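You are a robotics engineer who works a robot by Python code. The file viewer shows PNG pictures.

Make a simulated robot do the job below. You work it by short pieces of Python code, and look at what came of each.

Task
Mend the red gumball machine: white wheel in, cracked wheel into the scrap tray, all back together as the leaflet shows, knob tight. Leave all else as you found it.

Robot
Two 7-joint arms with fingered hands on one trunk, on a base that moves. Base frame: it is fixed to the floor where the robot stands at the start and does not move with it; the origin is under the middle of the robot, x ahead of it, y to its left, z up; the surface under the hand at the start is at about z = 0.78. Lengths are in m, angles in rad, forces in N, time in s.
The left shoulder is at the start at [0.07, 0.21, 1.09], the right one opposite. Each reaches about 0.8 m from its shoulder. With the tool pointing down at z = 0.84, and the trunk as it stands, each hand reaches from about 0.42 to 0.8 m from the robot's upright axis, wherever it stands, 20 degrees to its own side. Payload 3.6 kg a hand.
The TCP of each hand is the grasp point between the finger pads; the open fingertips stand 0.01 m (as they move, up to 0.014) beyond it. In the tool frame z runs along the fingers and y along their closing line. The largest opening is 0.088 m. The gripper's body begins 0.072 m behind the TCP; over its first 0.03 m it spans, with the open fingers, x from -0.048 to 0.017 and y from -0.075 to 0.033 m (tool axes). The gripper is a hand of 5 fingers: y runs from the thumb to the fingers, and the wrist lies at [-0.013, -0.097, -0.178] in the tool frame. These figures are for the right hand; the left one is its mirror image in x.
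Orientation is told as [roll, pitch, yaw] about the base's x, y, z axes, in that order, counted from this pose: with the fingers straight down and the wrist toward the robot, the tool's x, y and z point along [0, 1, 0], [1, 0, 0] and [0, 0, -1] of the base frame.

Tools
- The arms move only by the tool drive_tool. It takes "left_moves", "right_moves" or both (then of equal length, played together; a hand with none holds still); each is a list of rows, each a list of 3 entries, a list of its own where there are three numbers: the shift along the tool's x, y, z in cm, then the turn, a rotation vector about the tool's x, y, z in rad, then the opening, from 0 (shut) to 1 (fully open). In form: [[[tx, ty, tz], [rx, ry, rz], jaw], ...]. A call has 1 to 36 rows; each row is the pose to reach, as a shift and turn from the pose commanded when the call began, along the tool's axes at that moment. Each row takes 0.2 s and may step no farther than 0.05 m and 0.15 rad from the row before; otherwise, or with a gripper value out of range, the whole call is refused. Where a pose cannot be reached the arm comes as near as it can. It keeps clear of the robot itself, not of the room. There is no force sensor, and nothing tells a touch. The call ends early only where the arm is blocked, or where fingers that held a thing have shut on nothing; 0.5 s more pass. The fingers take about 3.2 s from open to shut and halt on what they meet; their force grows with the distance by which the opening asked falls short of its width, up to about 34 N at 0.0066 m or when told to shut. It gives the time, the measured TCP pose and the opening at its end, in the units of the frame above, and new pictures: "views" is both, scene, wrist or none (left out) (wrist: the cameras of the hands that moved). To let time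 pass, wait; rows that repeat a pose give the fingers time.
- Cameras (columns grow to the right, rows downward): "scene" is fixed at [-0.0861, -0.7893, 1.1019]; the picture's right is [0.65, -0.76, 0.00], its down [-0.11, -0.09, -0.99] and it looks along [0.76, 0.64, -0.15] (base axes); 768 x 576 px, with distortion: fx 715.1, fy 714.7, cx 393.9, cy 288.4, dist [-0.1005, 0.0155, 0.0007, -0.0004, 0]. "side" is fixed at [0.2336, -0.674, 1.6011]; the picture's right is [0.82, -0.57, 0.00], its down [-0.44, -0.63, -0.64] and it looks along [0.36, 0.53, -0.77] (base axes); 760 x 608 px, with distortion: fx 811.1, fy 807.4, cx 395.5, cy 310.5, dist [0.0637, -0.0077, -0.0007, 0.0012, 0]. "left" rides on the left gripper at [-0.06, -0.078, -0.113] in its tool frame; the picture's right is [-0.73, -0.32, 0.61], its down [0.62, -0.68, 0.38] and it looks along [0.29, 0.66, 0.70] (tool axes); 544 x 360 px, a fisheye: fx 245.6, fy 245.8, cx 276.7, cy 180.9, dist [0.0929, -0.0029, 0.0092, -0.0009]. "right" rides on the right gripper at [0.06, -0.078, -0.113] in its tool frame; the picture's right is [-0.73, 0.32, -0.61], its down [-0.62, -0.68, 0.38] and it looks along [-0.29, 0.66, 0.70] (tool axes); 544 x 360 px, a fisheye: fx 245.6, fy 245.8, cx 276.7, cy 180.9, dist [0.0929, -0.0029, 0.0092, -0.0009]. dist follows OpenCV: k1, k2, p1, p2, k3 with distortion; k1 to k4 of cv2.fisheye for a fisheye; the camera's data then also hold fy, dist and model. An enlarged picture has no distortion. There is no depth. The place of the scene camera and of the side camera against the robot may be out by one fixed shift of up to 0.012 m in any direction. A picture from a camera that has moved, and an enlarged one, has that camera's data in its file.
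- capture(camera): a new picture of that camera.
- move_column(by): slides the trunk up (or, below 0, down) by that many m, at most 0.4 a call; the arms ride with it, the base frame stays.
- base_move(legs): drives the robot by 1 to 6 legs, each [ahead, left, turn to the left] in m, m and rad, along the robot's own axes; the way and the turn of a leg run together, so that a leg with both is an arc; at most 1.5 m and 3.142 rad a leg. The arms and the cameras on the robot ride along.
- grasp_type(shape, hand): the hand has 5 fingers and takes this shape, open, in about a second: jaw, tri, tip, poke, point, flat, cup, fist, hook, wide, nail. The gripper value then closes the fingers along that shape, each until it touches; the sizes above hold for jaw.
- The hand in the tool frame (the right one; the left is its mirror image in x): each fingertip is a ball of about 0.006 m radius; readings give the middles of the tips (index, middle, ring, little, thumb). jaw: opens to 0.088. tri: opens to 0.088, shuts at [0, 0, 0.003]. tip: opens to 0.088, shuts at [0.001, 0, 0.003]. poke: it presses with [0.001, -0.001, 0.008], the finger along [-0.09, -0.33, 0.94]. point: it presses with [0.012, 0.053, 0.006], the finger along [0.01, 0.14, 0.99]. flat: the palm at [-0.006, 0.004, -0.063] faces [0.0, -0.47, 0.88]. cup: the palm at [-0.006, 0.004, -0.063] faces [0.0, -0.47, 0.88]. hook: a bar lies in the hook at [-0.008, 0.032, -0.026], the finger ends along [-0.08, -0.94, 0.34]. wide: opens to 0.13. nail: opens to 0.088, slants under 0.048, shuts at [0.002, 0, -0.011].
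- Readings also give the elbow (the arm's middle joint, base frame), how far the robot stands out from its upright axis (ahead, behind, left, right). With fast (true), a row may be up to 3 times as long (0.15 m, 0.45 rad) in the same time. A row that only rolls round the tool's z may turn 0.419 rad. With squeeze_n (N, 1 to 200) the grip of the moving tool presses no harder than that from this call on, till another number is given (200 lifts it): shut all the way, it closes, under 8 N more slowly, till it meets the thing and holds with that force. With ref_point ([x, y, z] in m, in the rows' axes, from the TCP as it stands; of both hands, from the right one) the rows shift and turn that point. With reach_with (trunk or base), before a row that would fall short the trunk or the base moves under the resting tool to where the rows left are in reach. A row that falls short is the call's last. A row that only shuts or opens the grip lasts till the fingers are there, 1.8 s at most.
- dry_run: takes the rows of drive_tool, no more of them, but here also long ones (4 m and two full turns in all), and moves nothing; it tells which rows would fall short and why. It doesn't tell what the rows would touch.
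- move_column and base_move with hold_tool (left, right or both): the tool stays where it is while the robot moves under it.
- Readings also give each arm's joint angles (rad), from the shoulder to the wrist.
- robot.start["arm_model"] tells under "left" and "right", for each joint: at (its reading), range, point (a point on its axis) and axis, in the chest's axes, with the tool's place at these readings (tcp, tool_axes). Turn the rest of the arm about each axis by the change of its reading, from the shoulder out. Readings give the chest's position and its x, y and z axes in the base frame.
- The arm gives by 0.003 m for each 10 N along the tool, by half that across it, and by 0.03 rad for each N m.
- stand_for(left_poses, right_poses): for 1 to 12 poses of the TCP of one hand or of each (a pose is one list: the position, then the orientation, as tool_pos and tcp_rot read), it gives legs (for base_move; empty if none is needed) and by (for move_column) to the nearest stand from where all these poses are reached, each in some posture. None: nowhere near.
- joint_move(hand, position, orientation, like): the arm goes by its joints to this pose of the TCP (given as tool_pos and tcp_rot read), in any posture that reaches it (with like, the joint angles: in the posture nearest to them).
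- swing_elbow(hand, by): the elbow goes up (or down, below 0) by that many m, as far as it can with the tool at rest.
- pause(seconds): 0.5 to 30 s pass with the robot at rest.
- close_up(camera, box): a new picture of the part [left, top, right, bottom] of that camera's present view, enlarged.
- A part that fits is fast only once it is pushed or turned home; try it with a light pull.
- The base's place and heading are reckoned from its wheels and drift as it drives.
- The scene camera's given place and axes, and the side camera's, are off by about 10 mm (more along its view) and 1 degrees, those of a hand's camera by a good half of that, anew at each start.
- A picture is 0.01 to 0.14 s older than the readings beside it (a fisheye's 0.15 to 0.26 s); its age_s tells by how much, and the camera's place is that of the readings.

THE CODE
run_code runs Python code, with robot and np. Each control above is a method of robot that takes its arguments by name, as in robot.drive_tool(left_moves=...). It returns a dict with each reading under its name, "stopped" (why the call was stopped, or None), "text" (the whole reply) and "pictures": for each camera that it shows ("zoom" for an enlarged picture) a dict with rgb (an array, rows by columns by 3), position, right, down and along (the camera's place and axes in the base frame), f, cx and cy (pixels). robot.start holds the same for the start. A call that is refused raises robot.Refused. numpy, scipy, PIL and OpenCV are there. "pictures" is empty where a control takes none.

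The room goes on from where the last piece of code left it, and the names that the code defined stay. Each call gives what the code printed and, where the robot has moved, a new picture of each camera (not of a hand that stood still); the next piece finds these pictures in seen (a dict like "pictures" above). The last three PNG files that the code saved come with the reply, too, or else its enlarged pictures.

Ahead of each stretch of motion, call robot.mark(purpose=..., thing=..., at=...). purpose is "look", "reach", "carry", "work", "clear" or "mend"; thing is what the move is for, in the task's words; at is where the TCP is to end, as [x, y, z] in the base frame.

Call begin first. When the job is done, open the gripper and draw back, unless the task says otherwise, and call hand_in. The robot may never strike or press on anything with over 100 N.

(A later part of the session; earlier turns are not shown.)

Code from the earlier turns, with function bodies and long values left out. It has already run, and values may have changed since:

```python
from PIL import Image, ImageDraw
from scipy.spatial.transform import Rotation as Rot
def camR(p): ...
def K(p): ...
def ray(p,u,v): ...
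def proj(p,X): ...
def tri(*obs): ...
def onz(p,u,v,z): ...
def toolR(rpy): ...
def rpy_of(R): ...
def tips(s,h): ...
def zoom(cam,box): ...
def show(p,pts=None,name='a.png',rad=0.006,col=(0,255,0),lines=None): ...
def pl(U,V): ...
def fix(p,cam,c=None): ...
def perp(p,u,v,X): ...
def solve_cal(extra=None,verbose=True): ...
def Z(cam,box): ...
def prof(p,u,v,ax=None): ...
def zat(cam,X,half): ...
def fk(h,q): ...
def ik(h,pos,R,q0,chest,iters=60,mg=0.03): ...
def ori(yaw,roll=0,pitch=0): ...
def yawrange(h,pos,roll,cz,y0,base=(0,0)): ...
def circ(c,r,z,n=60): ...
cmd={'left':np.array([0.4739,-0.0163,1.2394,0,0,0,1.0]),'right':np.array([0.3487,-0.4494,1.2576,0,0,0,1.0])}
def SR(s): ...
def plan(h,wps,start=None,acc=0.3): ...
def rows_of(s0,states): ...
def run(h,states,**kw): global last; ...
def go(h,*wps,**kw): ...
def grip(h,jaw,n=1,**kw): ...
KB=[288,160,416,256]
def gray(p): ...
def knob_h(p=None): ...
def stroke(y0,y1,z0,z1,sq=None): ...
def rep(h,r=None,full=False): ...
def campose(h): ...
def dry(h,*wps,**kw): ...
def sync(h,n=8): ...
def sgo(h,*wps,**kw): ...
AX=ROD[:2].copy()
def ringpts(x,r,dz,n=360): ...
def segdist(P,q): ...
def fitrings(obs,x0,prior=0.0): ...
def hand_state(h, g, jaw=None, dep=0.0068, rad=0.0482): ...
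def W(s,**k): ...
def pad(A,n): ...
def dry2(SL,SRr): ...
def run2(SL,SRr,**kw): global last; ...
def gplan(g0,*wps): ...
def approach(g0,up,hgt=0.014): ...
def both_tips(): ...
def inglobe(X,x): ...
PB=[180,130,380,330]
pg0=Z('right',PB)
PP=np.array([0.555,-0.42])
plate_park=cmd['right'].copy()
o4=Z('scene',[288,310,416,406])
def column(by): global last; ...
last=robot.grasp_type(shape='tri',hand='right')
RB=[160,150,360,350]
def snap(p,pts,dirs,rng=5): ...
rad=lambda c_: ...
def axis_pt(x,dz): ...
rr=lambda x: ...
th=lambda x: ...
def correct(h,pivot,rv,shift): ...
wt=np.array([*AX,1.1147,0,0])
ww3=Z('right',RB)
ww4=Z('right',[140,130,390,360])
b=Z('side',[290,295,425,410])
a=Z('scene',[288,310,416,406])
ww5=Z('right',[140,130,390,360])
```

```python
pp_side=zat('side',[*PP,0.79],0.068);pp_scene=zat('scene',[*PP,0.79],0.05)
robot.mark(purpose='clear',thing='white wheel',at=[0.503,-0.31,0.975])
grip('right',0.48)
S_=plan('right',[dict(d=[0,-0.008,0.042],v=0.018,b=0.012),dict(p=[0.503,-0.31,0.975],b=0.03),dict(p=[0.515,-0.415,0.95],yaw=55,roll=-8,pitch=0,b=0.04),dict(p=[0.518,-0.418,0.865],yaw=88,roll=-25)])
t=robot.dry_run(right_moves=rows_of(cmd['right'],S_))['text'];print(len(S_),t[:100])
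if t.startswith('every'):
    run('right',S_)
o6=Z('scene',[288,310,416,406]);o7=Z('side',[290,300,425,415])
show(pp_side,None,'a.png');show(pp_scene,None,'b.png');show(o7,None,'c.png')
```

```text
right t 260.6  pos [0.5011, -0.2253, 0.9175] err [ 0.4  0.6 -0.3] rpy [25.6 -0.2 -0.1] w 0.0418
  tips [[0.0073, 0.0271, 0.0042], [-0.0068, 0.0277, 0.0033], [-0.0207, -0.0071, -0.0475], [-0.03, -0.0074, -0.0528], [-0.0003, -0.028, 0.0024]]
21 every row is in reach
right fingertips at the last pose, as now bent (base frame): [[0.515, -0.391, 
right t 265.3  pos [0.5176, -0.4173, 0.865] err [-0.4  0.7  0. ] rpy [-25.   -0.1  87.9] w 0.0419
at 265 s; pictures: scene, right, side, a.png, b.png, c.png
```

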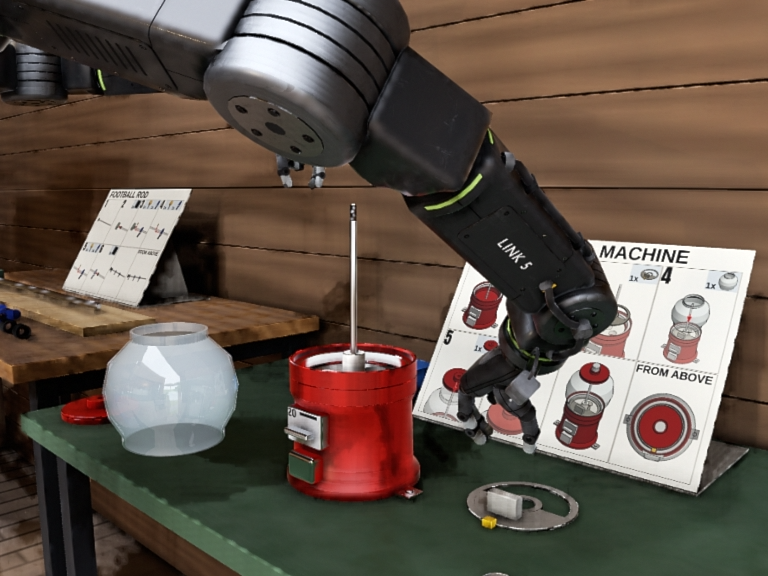

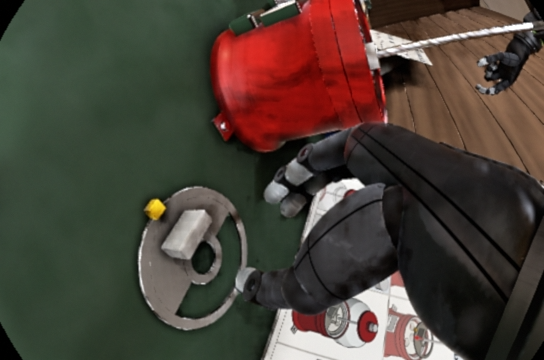

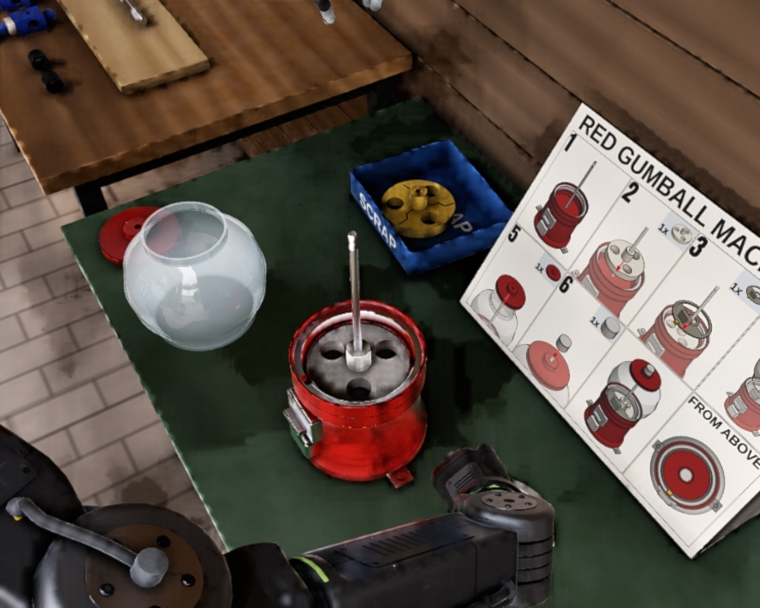

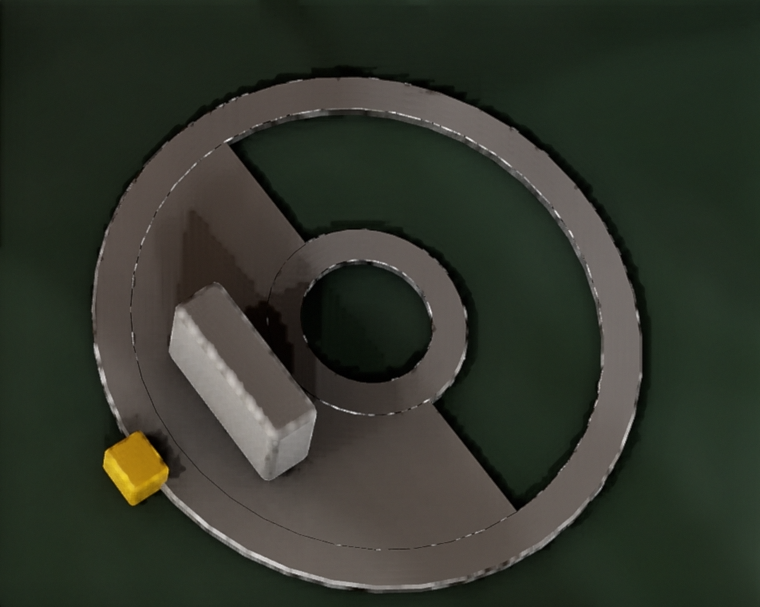

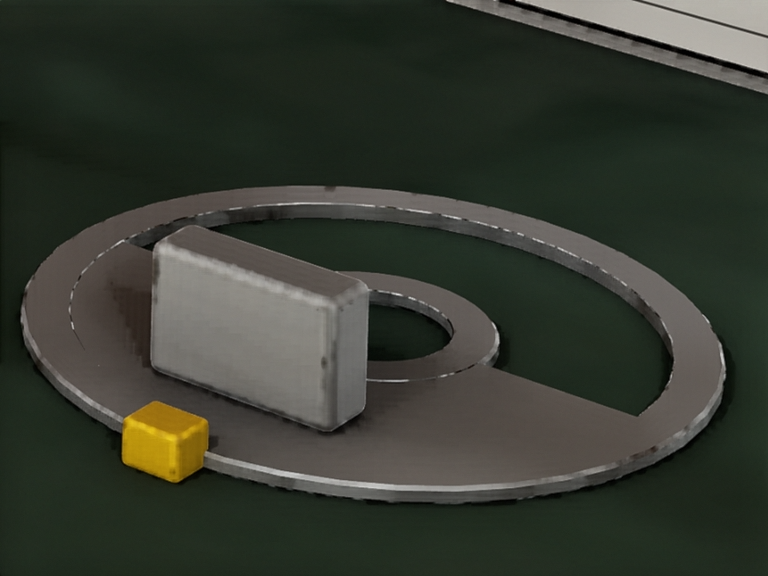

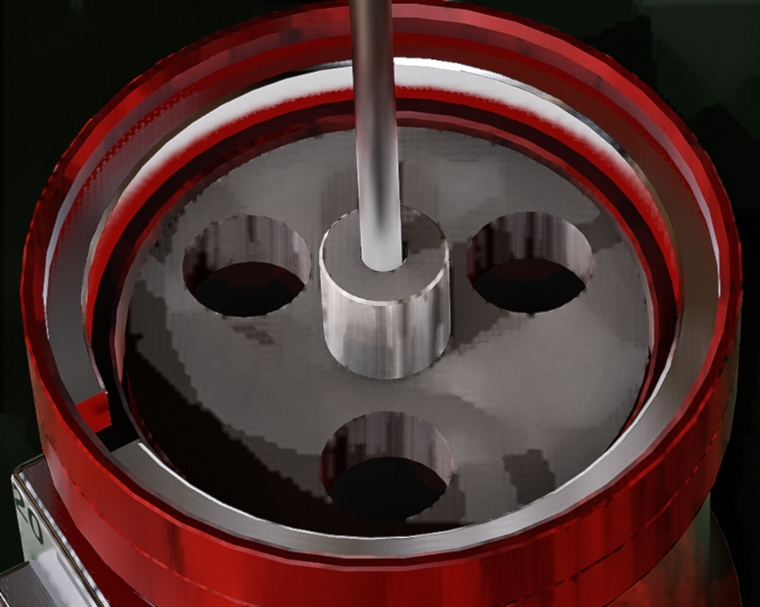

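```python
E1,r1_=tri((pp_side,227,145),(pp_scene,124,240));E2,r2_=tri((pp_side,517,511),(pp_scene,638,416));print(E1,r1_,E2,r2_)
zt=(E1[2]+E2[2])/2;E1=onz(pp_side,227,145,zt);E2=onz(pp_side,517,511,zt)
pc=(E1+E2)/2;pyaw=np.degrees(np.arctan2(*(E1-E2)[[1,0]]));print(pc,pyaw,onz(pp_side,367,322,zt))
bt=np.mean([onz(pp_side,*uv,zt+0.022) for uv in[(175,307),(217,281),(317,407),(276,436)]],0);print('block',bt,bt-pc)
Rp=ori(pyaw,-25);ballp=np.r_[pc[:2]-0.0352*np.array([np.sin(np.radians(pyaw)),-np.cos(np.radians(pyaw))]),zt+0.0138]
tcpp=ballp-0.003*Rp[:,2];print(ballp,tcpp,plate_park)
robot.mark(purpose='reach',thing='cover plate',at=tcpp.tolist())
last=robot.grasp_type(shape='tip',hand='right');cmd['right'][6]=1.0
sgo('right',dict(p=tcpp+[0,0,0.02],yaw=pyaw,jaw=0.68,v=0.012,b=0.008),dict(p=tcpp,jaw=0.58,v=0.008))
a=zat('scene',[*PP,0.79],0.05);c=zat('right',ballp,0.04)
for p,n in((a,'a'),(c,'c')): show(p,[ballp+s*0.031*Rp[:,1] for s in(-1,1)],n+'.png',lines=[np.array([ballp-0.018*Rp[:,1],ballp+0.018*Rp[:,1]])])
```

```text
[ 0.5539 -0.369   0.7834] [0.0002, 0.0002] [ 0.5522 -0.47    0.7832] [0.0001, 0.0001]
[ 0.5531 -0.4195  0.7833] 88.94936598514751 [ 0.5531 -0.4194  0.7833]
block [ 0.5186 -0.418   0.8053] [-0.0345  0.0015  0.022 ]
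[ 0.5179 -0.4189  0.7971] [ 0.5166 -0.4189  0.7999] [  0.5179  -0.4175   0.798  -25.       0.      86.       0.    ]
11 rows: every row is in reach
right t 269.1  pos [0.5152, -0.4192, 0.7992] err [-1.4 -0.3 -0.7] rpy [-24.9  -0.2  89. ] w 0.0514
   q [0.759, 0.918, -1.281, 0.766, 2.457, -0.941, -2.478] elbow [0.2208, -0.4372, 1.1361]
at 269 s; pictures: scene, right, side, a.png, c.png
```

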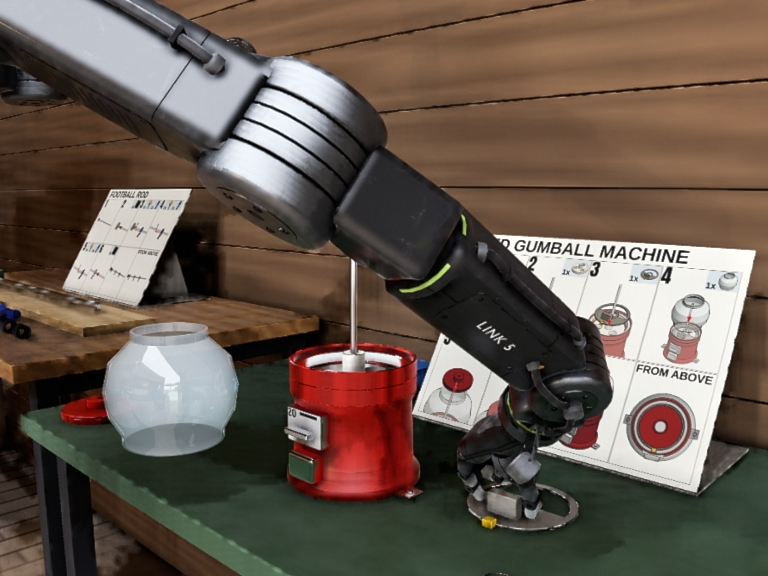

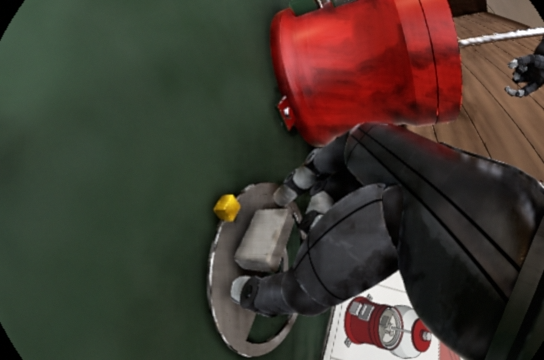

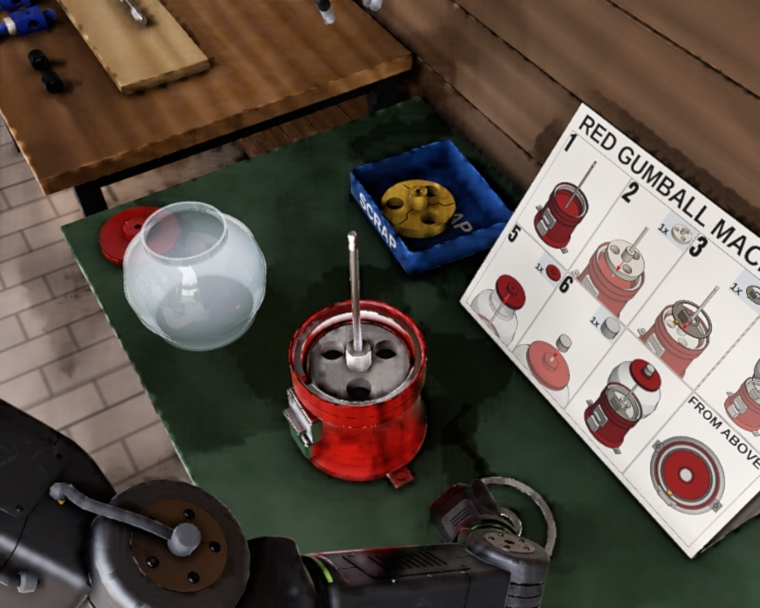

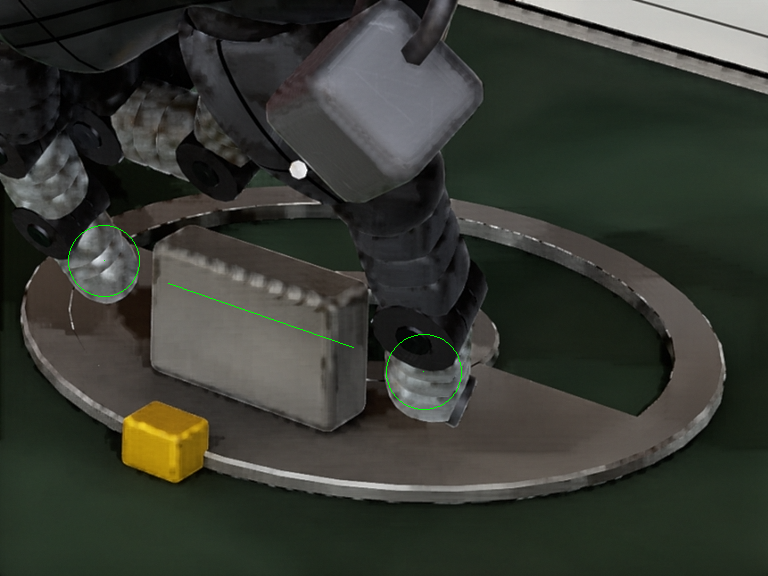

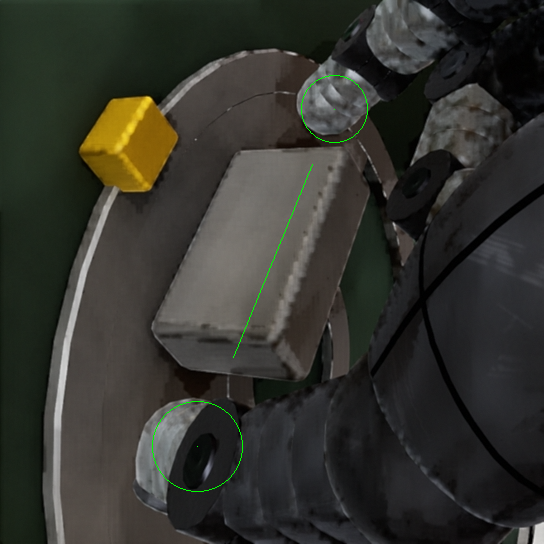

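```python
s=cmd['right'].copy();s[:3]+=[0.0008,0,0.0004];s2=s.copy();s2[6]=0
run('right',np.array([s,s2]),squeeze_n=22);print(last['right_fingertips'])
pg3=Z('right',PB)
PY=87.5
off=Rot.from_euler('z',np.radians(PY-pyaw)).apply(cmd['right'][:3]-pc);print(off)
seat=np.r_[AX,0.906]+off
robot.mark(purpose='carry',thing='cover plate',at=seat.tolist())
sgo('right',dict(z=0.83,v=0.015,b=0.005),dict(p=[0.517,-0.40,1.15],v=0.034,b=0.06),dict(p=[*seat[:2],1.16],yaw=PY,v=0.03,b=0.02),dict(z=1.125,v=0.012))
pg4=Z('right',PB);a=Z('scene',KB);b=zat('side',[*AX,1.11],0.07)
for p,n in((a,'a'),(b,'b')): show(p,None,n+'.png',lines=[circ(AX,0.059,1.125-off[2]),circ(AX,0.0145,1.125-off[2])])
Image.fromarray(np.hstack([pg0['rgb'],pg3['rgb'],pg4['rgb']])).save('c.png')
```

```text
right t 271.2  pos [0.5156, -0.4198, 0.7991] err [-1.8 -0.9 -1.2] rpy [-24.9  -0.2  89. ] w 0.0259
[[-0.0012, 0.0206, 0.0029], [-0.0069, -0.0025, -0.0452], [-0.0214, -0.0062, -0.0511], [-0.0298, -0.0069, -0.056], [-0.0001, -0.0221, 0.0018]]
[-0.0356  0.0016  0.0169]
23 rows: every row is in reach
right t 276.2  pos [0.466, -0.2199, 1.1243] err [ 0.6  1.3 -0.7] rpy [-25.2  -0.1  87.5] w 0.0253
   q [1.319, 1.323, -1.241, 2.135, 1.749, -0.93, -0.93] elbow [0.1723, -0.5006, 1.2643]
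at 276 s; pictures: scene, right, side, a.png, b.png, c.png
```

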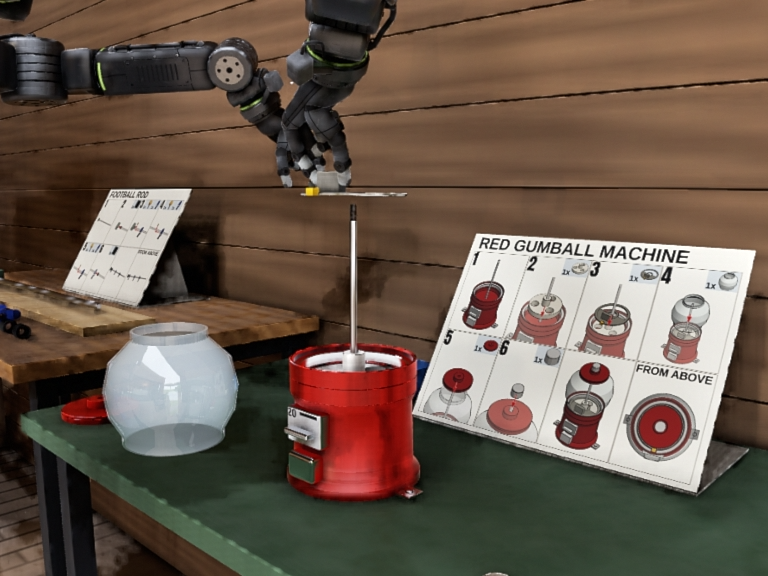

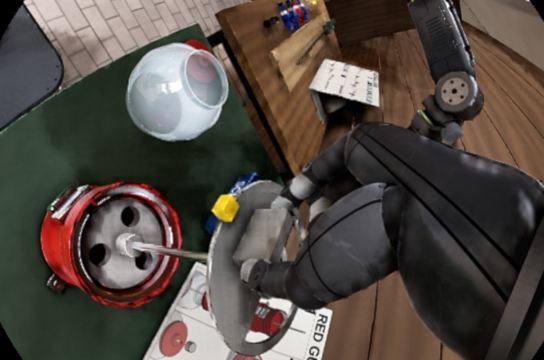

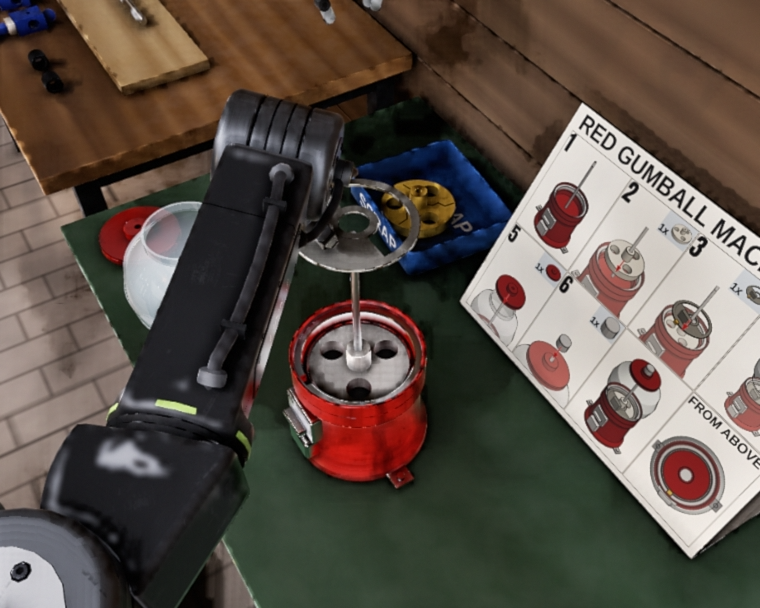

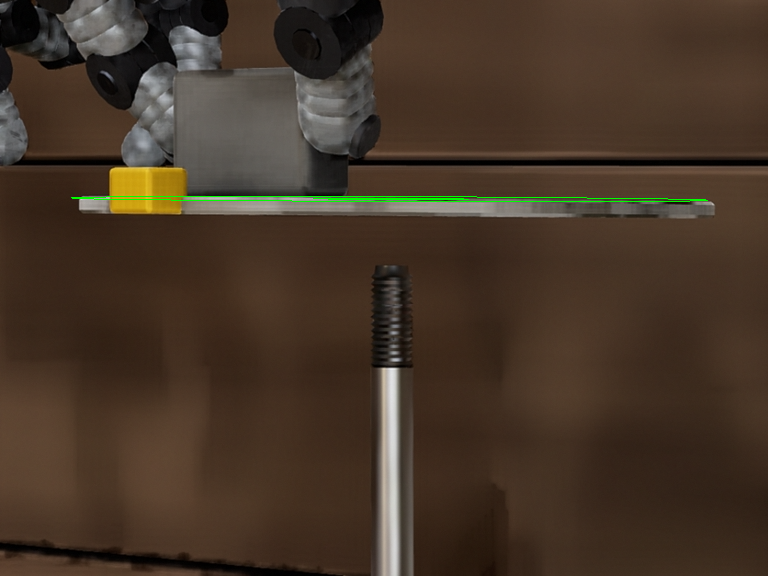

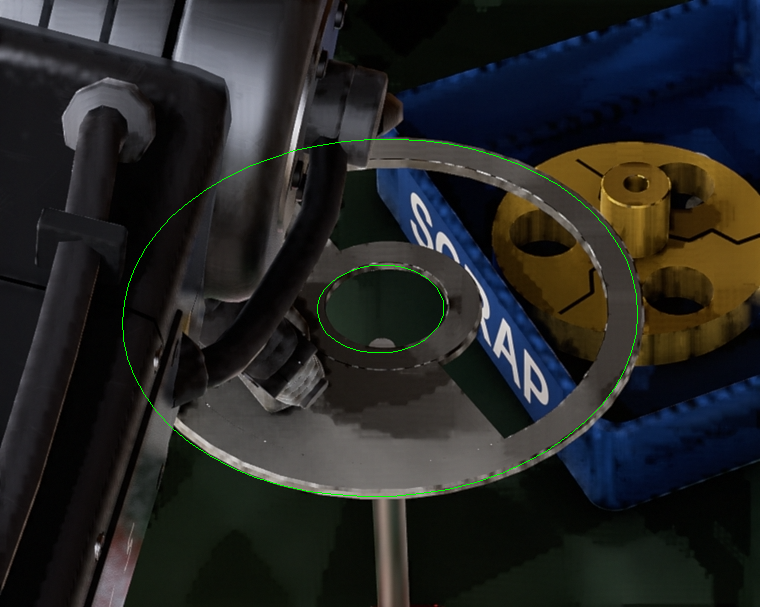

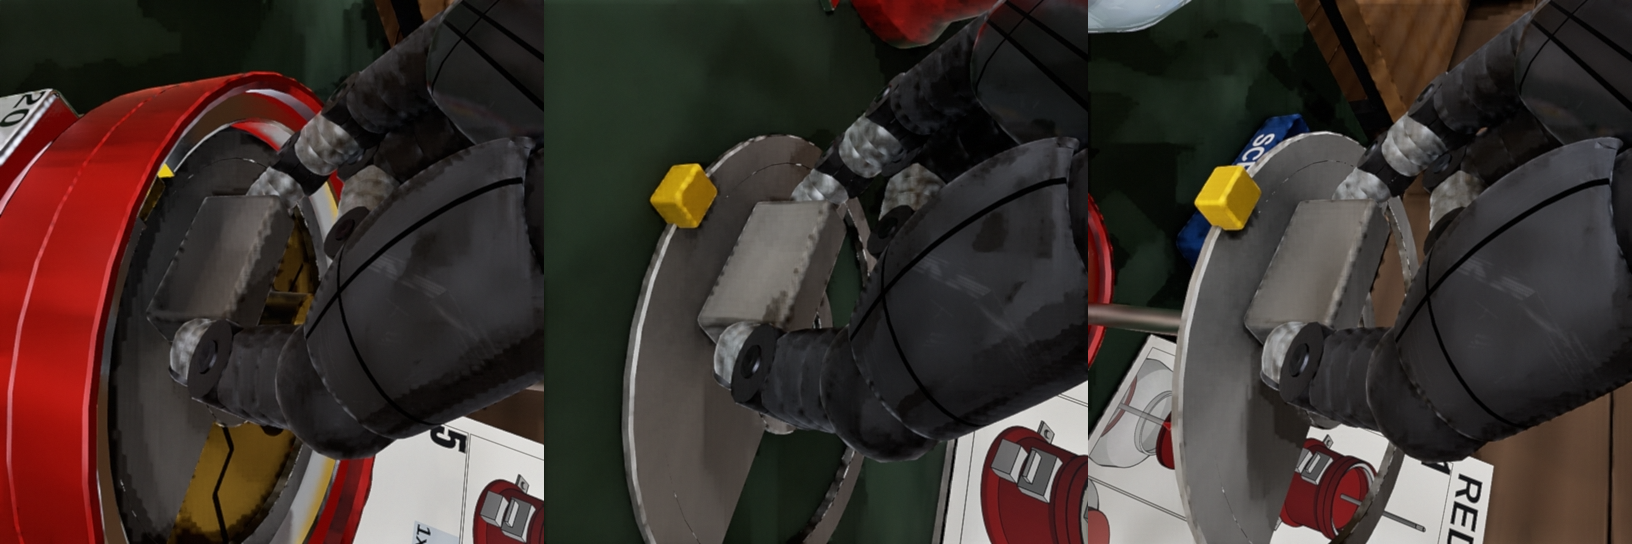

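```python
sgo('right',dict(p=[seat[0]-0.0012,seat[1]+0.0004,0.9505],v=0.022))
zt2=0.9505-off[2]
def plate_lines(c_,z,yaw):
    u=np.array([np.cos(np.radians(yaw)),np.sin(np.radians(yaw)),0]);f=np.array([-u[1],u[0],0]);o=np.r_[c_[:2],z]
    tab=np.array([o+f*r_+u*s+[0,0,0.0055] for r_,s in[(0.0565,0.005),(0.0665,0.005),(0.0665,-0.005),(0.0565,-0.005),(0.0565,0.005)]])
    return [circ(c_,0.0592,z),circ(c_,0.0142,z),np.array([o-0.0505*u,o+0.0505*u]),tab]
a=Z('scene',[288,305,416,401]);b=Z('side',[295,295,425,405]);pg5=Z('right',PB)
for p,n in((a,'a'),(b,'b')): show(p,None,n+'.png',lines=plate_lines(AX,zt2,PY))
show(pp_scene,None,'c.png',lines=plate_lines(pc,zt,pyaw))
```

```text
12 rows: every row is in reach
right t 279.2  pos [0.464, -0.2207, 0.9513] err [-0.2  0.1  0.8] rpy [-25.2  -0.1  87.5] w 0.025
   q [1.011, 1.237, -1.452, 1.988, 1.531, -0.541, -1.087] elbow [0.1789, -0.4907, 1.2151]
at 279 s; pictures: scene, right, side, a.png, b.png, c.png
```

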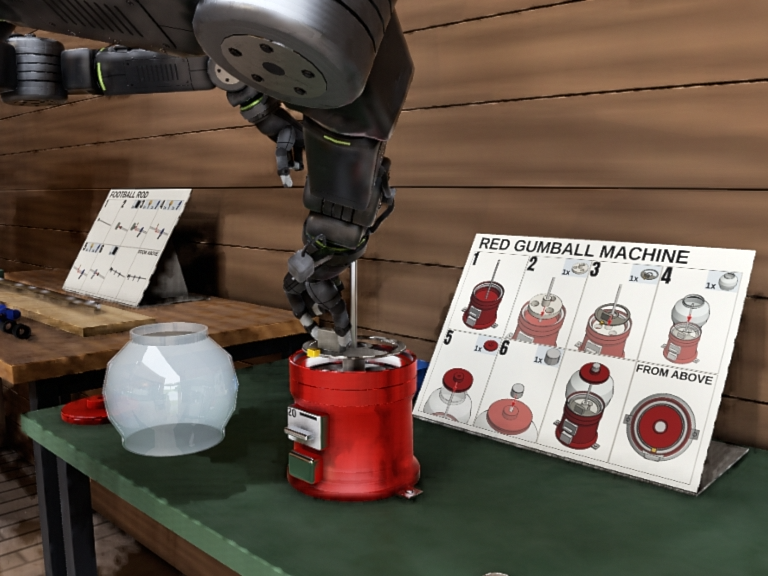

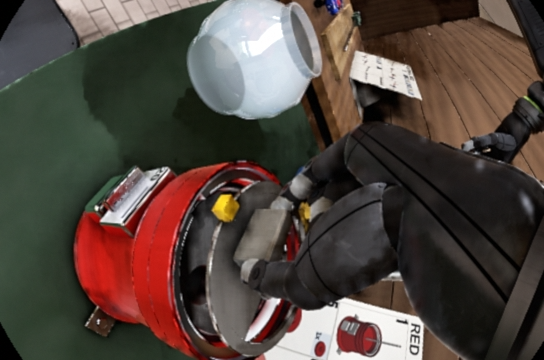

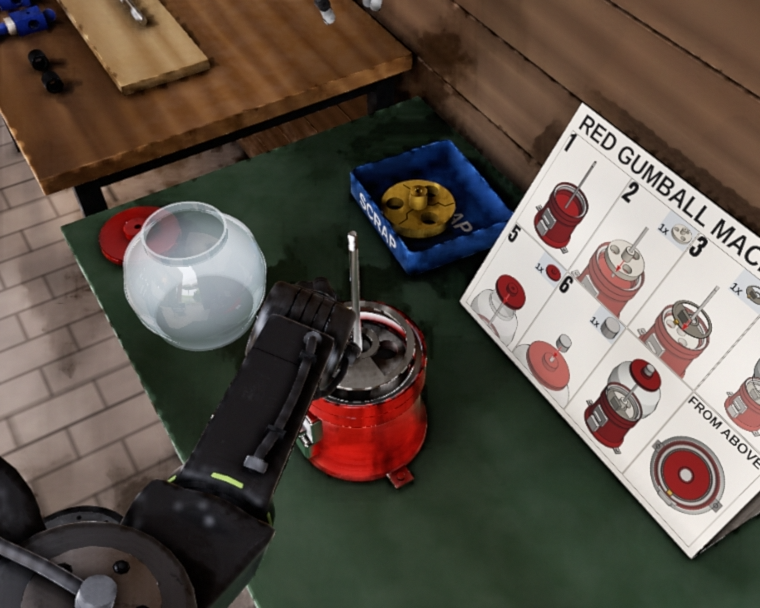

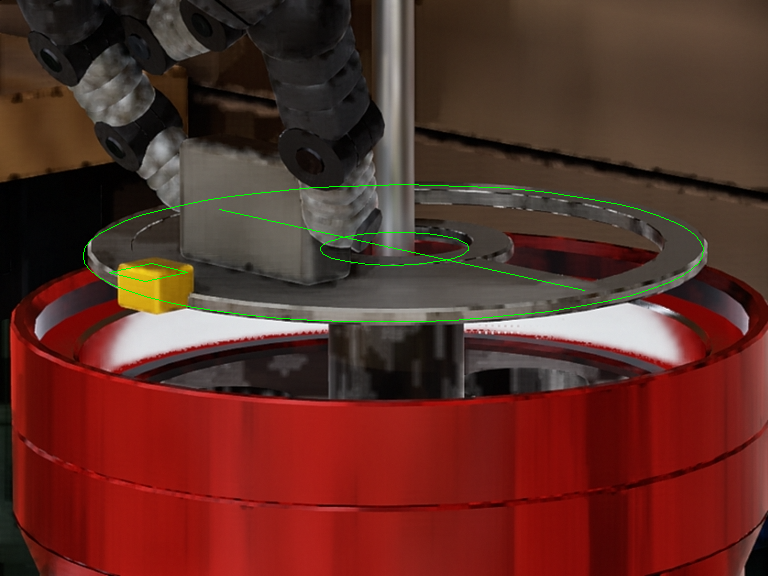

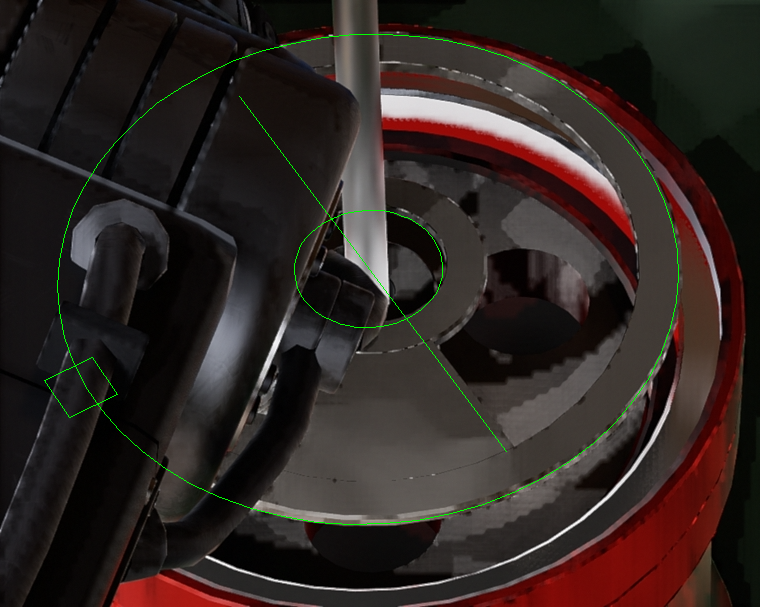

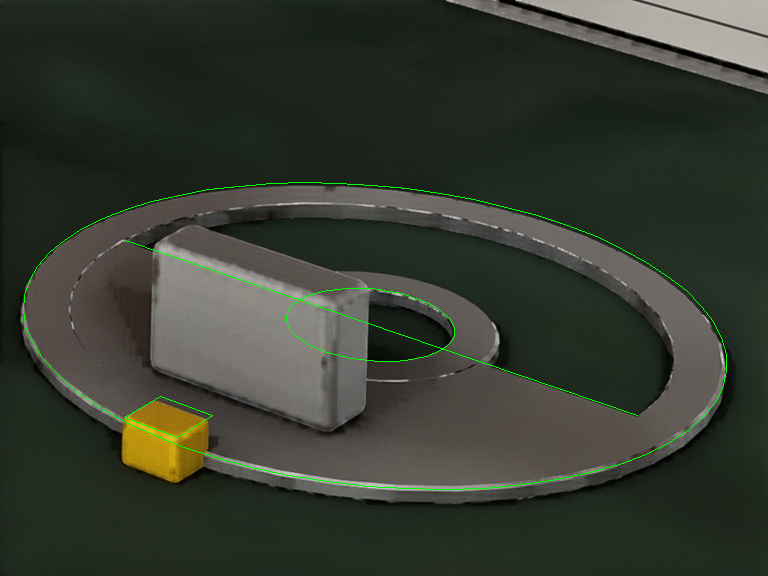

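```python
s=correct('right',np.r_[AX,zt2],[0,0,np.radians(-1.3)],np.array([0,0,-0.003]))
sgo('right',W(s,v=0.003,b=0.001),dict(z=0.9208,v=0.005))
a=Z('scene',[288,310,416,406]);b=Z('side',[290,300,425,415]);pg6=Z('right',PB)
show(a,None,'a.png');show(b,None,'b.png',lines=plate_lines(AX,0.906,PY))
Image.fromarray(np.hstack([pg0['rgb'],pg6['rgb']])).save('c.png')
```

```text
10 rows: every row is in reach
right t 281.3  pos [0.4634, -0.2194, 0.9303] err [-0.9  0.5  9.5] rpy [-25.4  -0.3  86.2] w 0.0265
time_s: 281.3
left_tool_pos: [0.6781, 0.0617, 1.1246]
left_tcp_rot: [-0.174, 0.001, 0.004]
left_grip_width: 0.0437
left_shape: tri
left_fingertips: [[-0.007, 0.0281, 0.0039], [0.0084, 0.0283, 0.002], [0.0214, -0.0058, -0.0473], [0.0298, -0.0073, -0.0521], [0.0003, -0.0288, 0.002]]
left_joint angles: [1.587, 0.394, -1.531, 1.234, 1.154, -1.087, 0.997]
left_elbow: [0.3657, 0.2998, 1.2865]
right_tool_pos: [0.4634, -0.2194, 0.9303]
right_tcp_rot: [-0.444, -0.005, 1.504]
right_grip_width: 0.0265
right_shape: tip
right_fingertips: [[-0.0016, 0.0182, 0.0035], [-0.0063, -0.0025, -0.0492], [-0.0204, -0.004, -0.0553], [-0.031, -0.0049, -0.0583], [-0.0009, -0.0228, 0.0024]]
right_joint angles: [0.963, 1.208, -1.468, 1.951, 1.468, -0.48, -1.052]
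right_elbow: [0.1847, -0.4864, 1.2023]
right joints allow a turn about the tool's z of: [0.175, -3.142]
trunk travel left (down, up): [-0.815, 0.125]
robot x, y, heading: [0.002, 0.0011, -0.003]
stands out: [0.735, 0.267, 0.368, 0.554]
chest position: [0.0014, 0.0, 1.2789]
chest axes: [[1.0, -0.0001, -0.001], [0.0001, 1.0, 0.0002], [0.001, -0.0002, 1.0]]
Traceback (most recent call last):
  File "code69", line 3, in <module>
    sgo('right',W(s,v=0.003,b=0.001),dict(z=0.9208,v=0.005))
    ~~~^^^^^^^^^^^^^^^^^^^^^^^^^^^^^^^^^^^^^^^^^^^^^^^^^^^^^
  File "code27", line 16, in sgo
    r=go(h,*wps,**kw);print('   q',r[h+'_joint angles'],'elbow',r[h+'_elbow']);return r
  File "code18", line 51, in go
    def go(h,*wps,**kw): return run(h,plan(h,wps),**kw)
                                ~~~^^^^^^^^^^^^^^^^^^^^
  File "code18", line 49, in run
    rep(h);print(r['text']);raise RuntimeError('stopped')
                            ^^^^^^^^^^^^^^^^^^^^^^^^^^^^^
RuntimeError: stopped
at 281 s; pictures: scene, right, side
```

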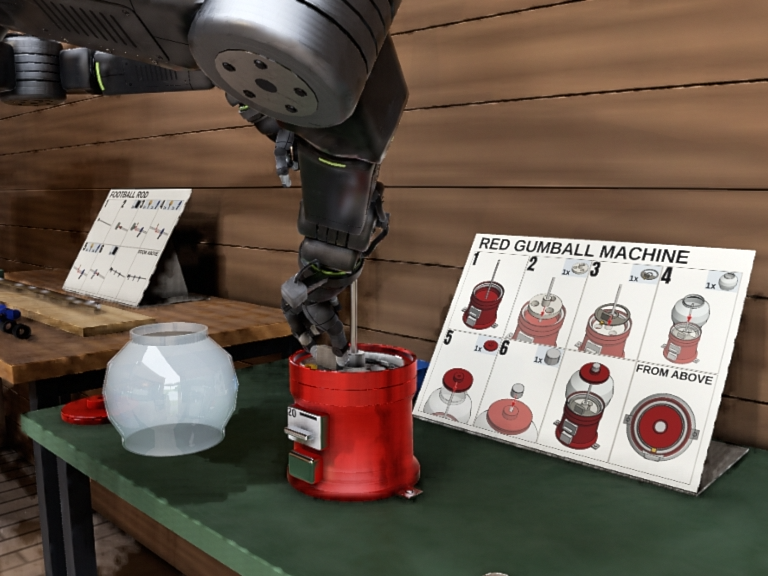

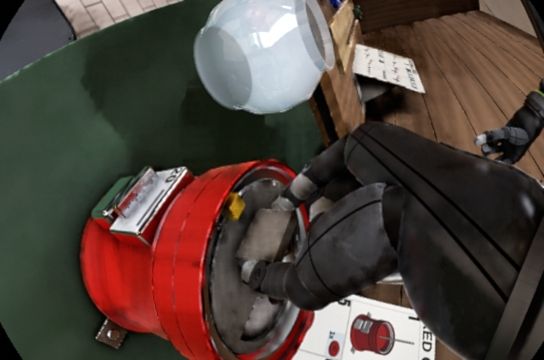

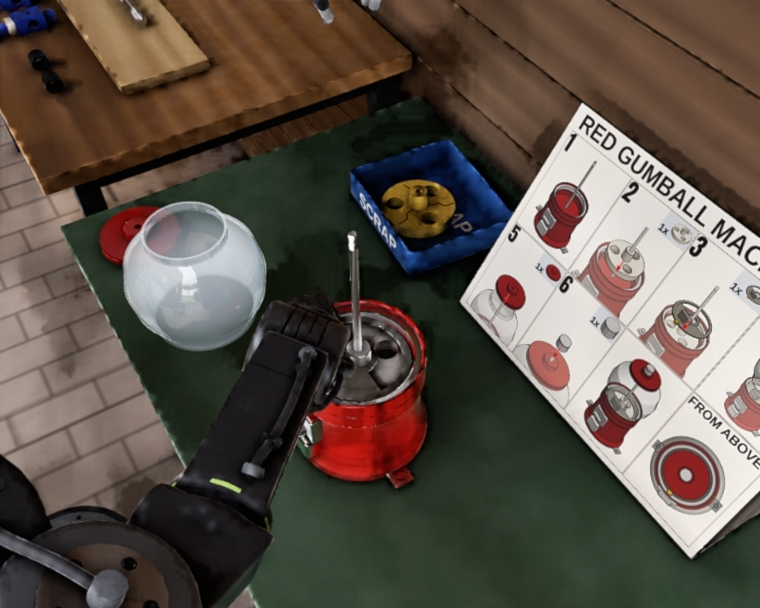

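```python
a=Z('scene',[288,310,416,406]);b=Z('side',[290,300,425,415]);pg6=Z('right',[190,150,310,290])
show(a,None,'a.png');show(b,None,'b.png');show(pg6,None,'c.png')
```

```text
at 281 s; pictures: a.png, b.png, c.png
```

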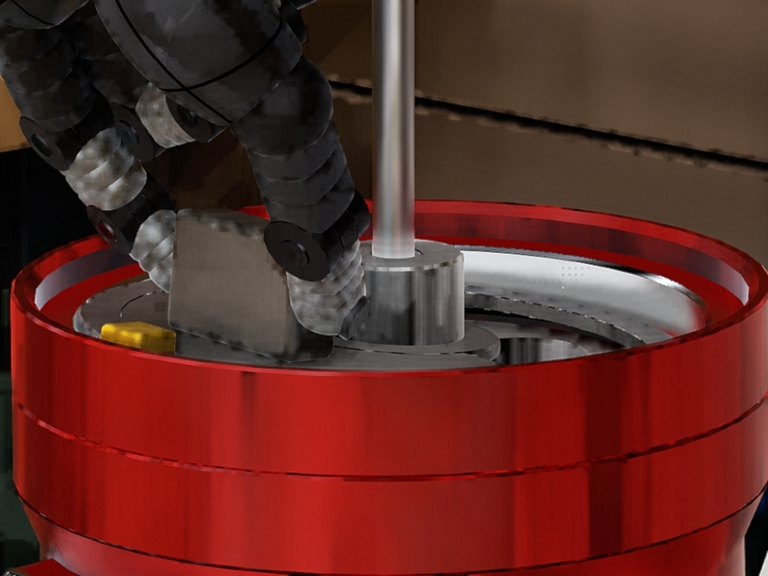

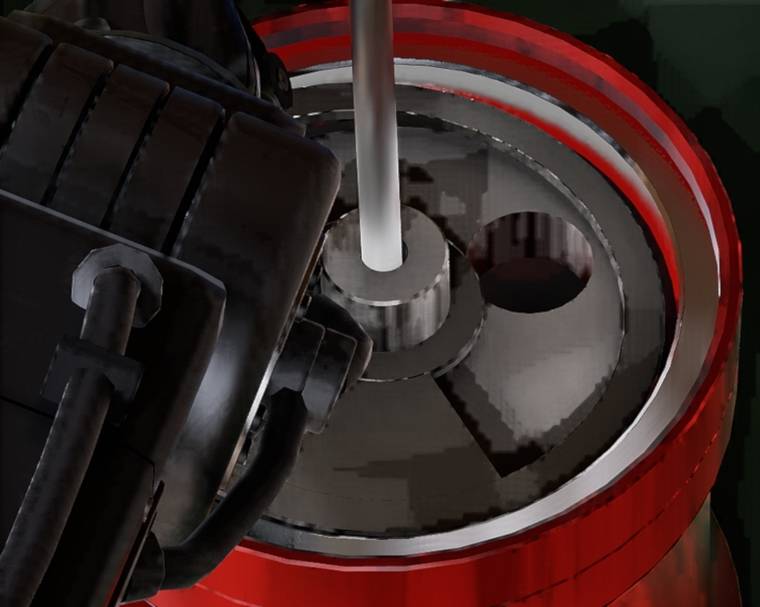

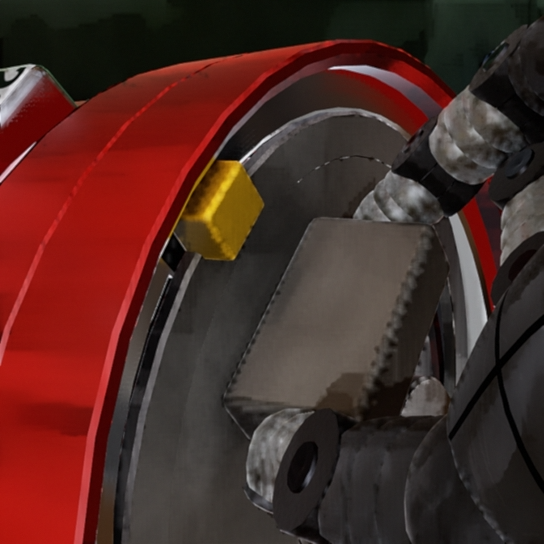

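```python
obs=[(b,0.0503,0,[(400,112),(500,142),(580,210),(623,320),(603,397),(545,453)]),(b,0.0218,0,[(484,305),(465,355),(400,380)]),(a,0.0592,0,[(75,322),(110,289),(150,277)]),(a,0.0218,0,[(500,345),(400,354+14)])]
px_=fitrings(obs[:3],np.array([*AX,0.912,0.03,0.06]));print((px_[:2]-AX)*1000)
O=ringpts(px_,0.0592,-0.003);print('high',O[O[:,2].argmax()]-np.r_[AX,0],'low',O[O[:,2].argmin()]-np.r_[AX,0])
n_=Rot.from_rotvec([px_[3],px_[4],0]).as_matrix()[:,2]
def onplane(p,u,v,c_,n): o,d=ray(p,u,v);return o+d*((c_-o)@n)/(d@n)
E=onplane(b,503,479,px_[:3],n_)-px_[:3];print('yaw',np.degrees(np.arctan2(-E[1],-E[0])))
print('tab top centre',onplane(a,139,328,px_[:3]+0.0052*n_,n_),'notch',onz(o7,105,390,0.9147),onz(o7,141,441,0.9147),onz(o7,76,405,0.9147),onz(o7,111,453,0.9147))
rx=fitrings([(o7,lambda x:x[5],0,[(400,65),(683,300),(84,300),(380,540),(200,497),(580,470),(580,122),(200,122)]),(o6,lambda x:x[5],0,[(77,330),(708,325),(500,253),(250,257)])],np.array([*AX,0.9147,0,0,0.06]),prior=1000);print('ring centre',(rx[:2]-AX)*1000)
for p,n in((a,'a'),(b,'b'),(pg6,'c')): show(p,None,n+'.png',lines=[ringpts(px_,0.0592,0),ringpts(px_,0.0503,0),ringpts(px_,0.0218,0)])
```

```text
fit [ 0.5006 -0.2204  0.9093  0.0522  0.1089] tilt deg [2.9901 6.238 ] rms mm 0.37
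[-0.4448  2.3183]
high [-0.0536  0.0282  0.9134] low [ 0.052  -0.0233  0.8992]
yaw 86.64755484020571
tab top centre [ 0.444  -0.2125  0.9211] notch [ 0.4411 -0.2129  0.9147] [ 0.4407 -0.2276  0.9147] [ 0.4345 -0.2128  0.9147] [ 0.4344 -0.2267  0.9147]
fit [ 0.5003 -0.223   0.9139 -0.      0.      0.0604] tilt deg [-0.001   0.0002] rms mm 0.41
ring centre [-0.7273 -0.2853]
at 281 s; pictures: a.png, b.png, c.png
```

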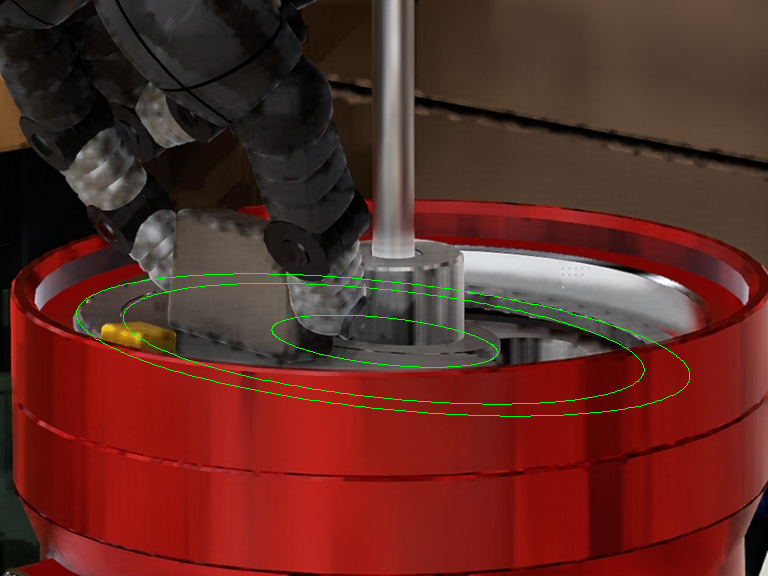

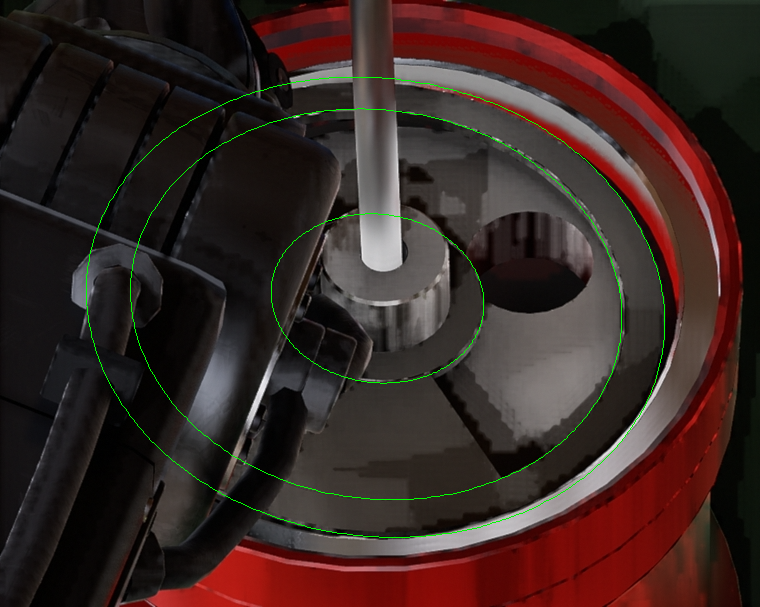

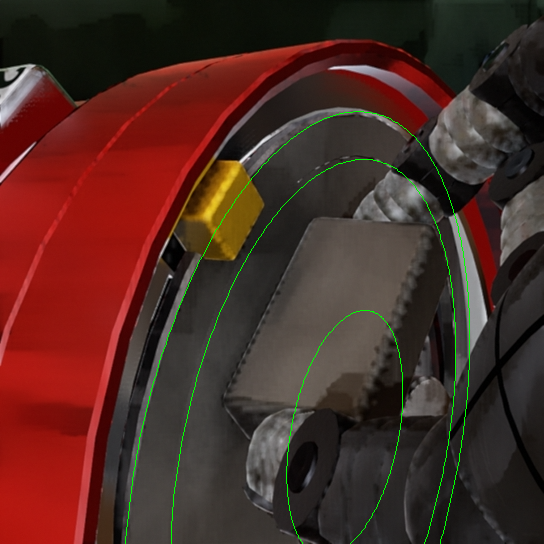

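```python
robot.mark(purpose='mend',thing='cover plate',at=[0.4643,-0.222,0.922])
sgo('right',dict(z=0.9325,v=0.005,b=0.0005),dict(d=[0,-0.0022,0],v=0.001,b=0.0003),dict(z=0.9265,v=0.003))
print(last['right_fingertips'])
a=Z('scene',[288,310,416,406]);b=Z('side',[290,300,425,415]);pg6=Z('right',[190,150,310,290])
show(a,None,'a.png');show(b,None,'b.png');show(pg6,None,'c.png')
```

```text
10 rows: every row is in reach
right t 283.8  pos [0.4652, -0.2215, 0.9283] err [0.9 0.6 1.8] rpy [-25.   -0.2  86.3] w 0.0265
   q [0.962, 1.21, -1.463, 1.946, 1.489, -0.49, -1.073] elbow [0.1822, -0.4827, 1.2054]
[[-0.0003, 0.019, 0.003], [-0.0063, -0.0025, -0.0492], [-0.0204, -0.004, -0.0553], [-0.031, -0.0049, -0.0583], [-0.0009, -0.0228, 0.0024]]
at 284 s; pictures: scene, side, a.png, b.png, c.png
```

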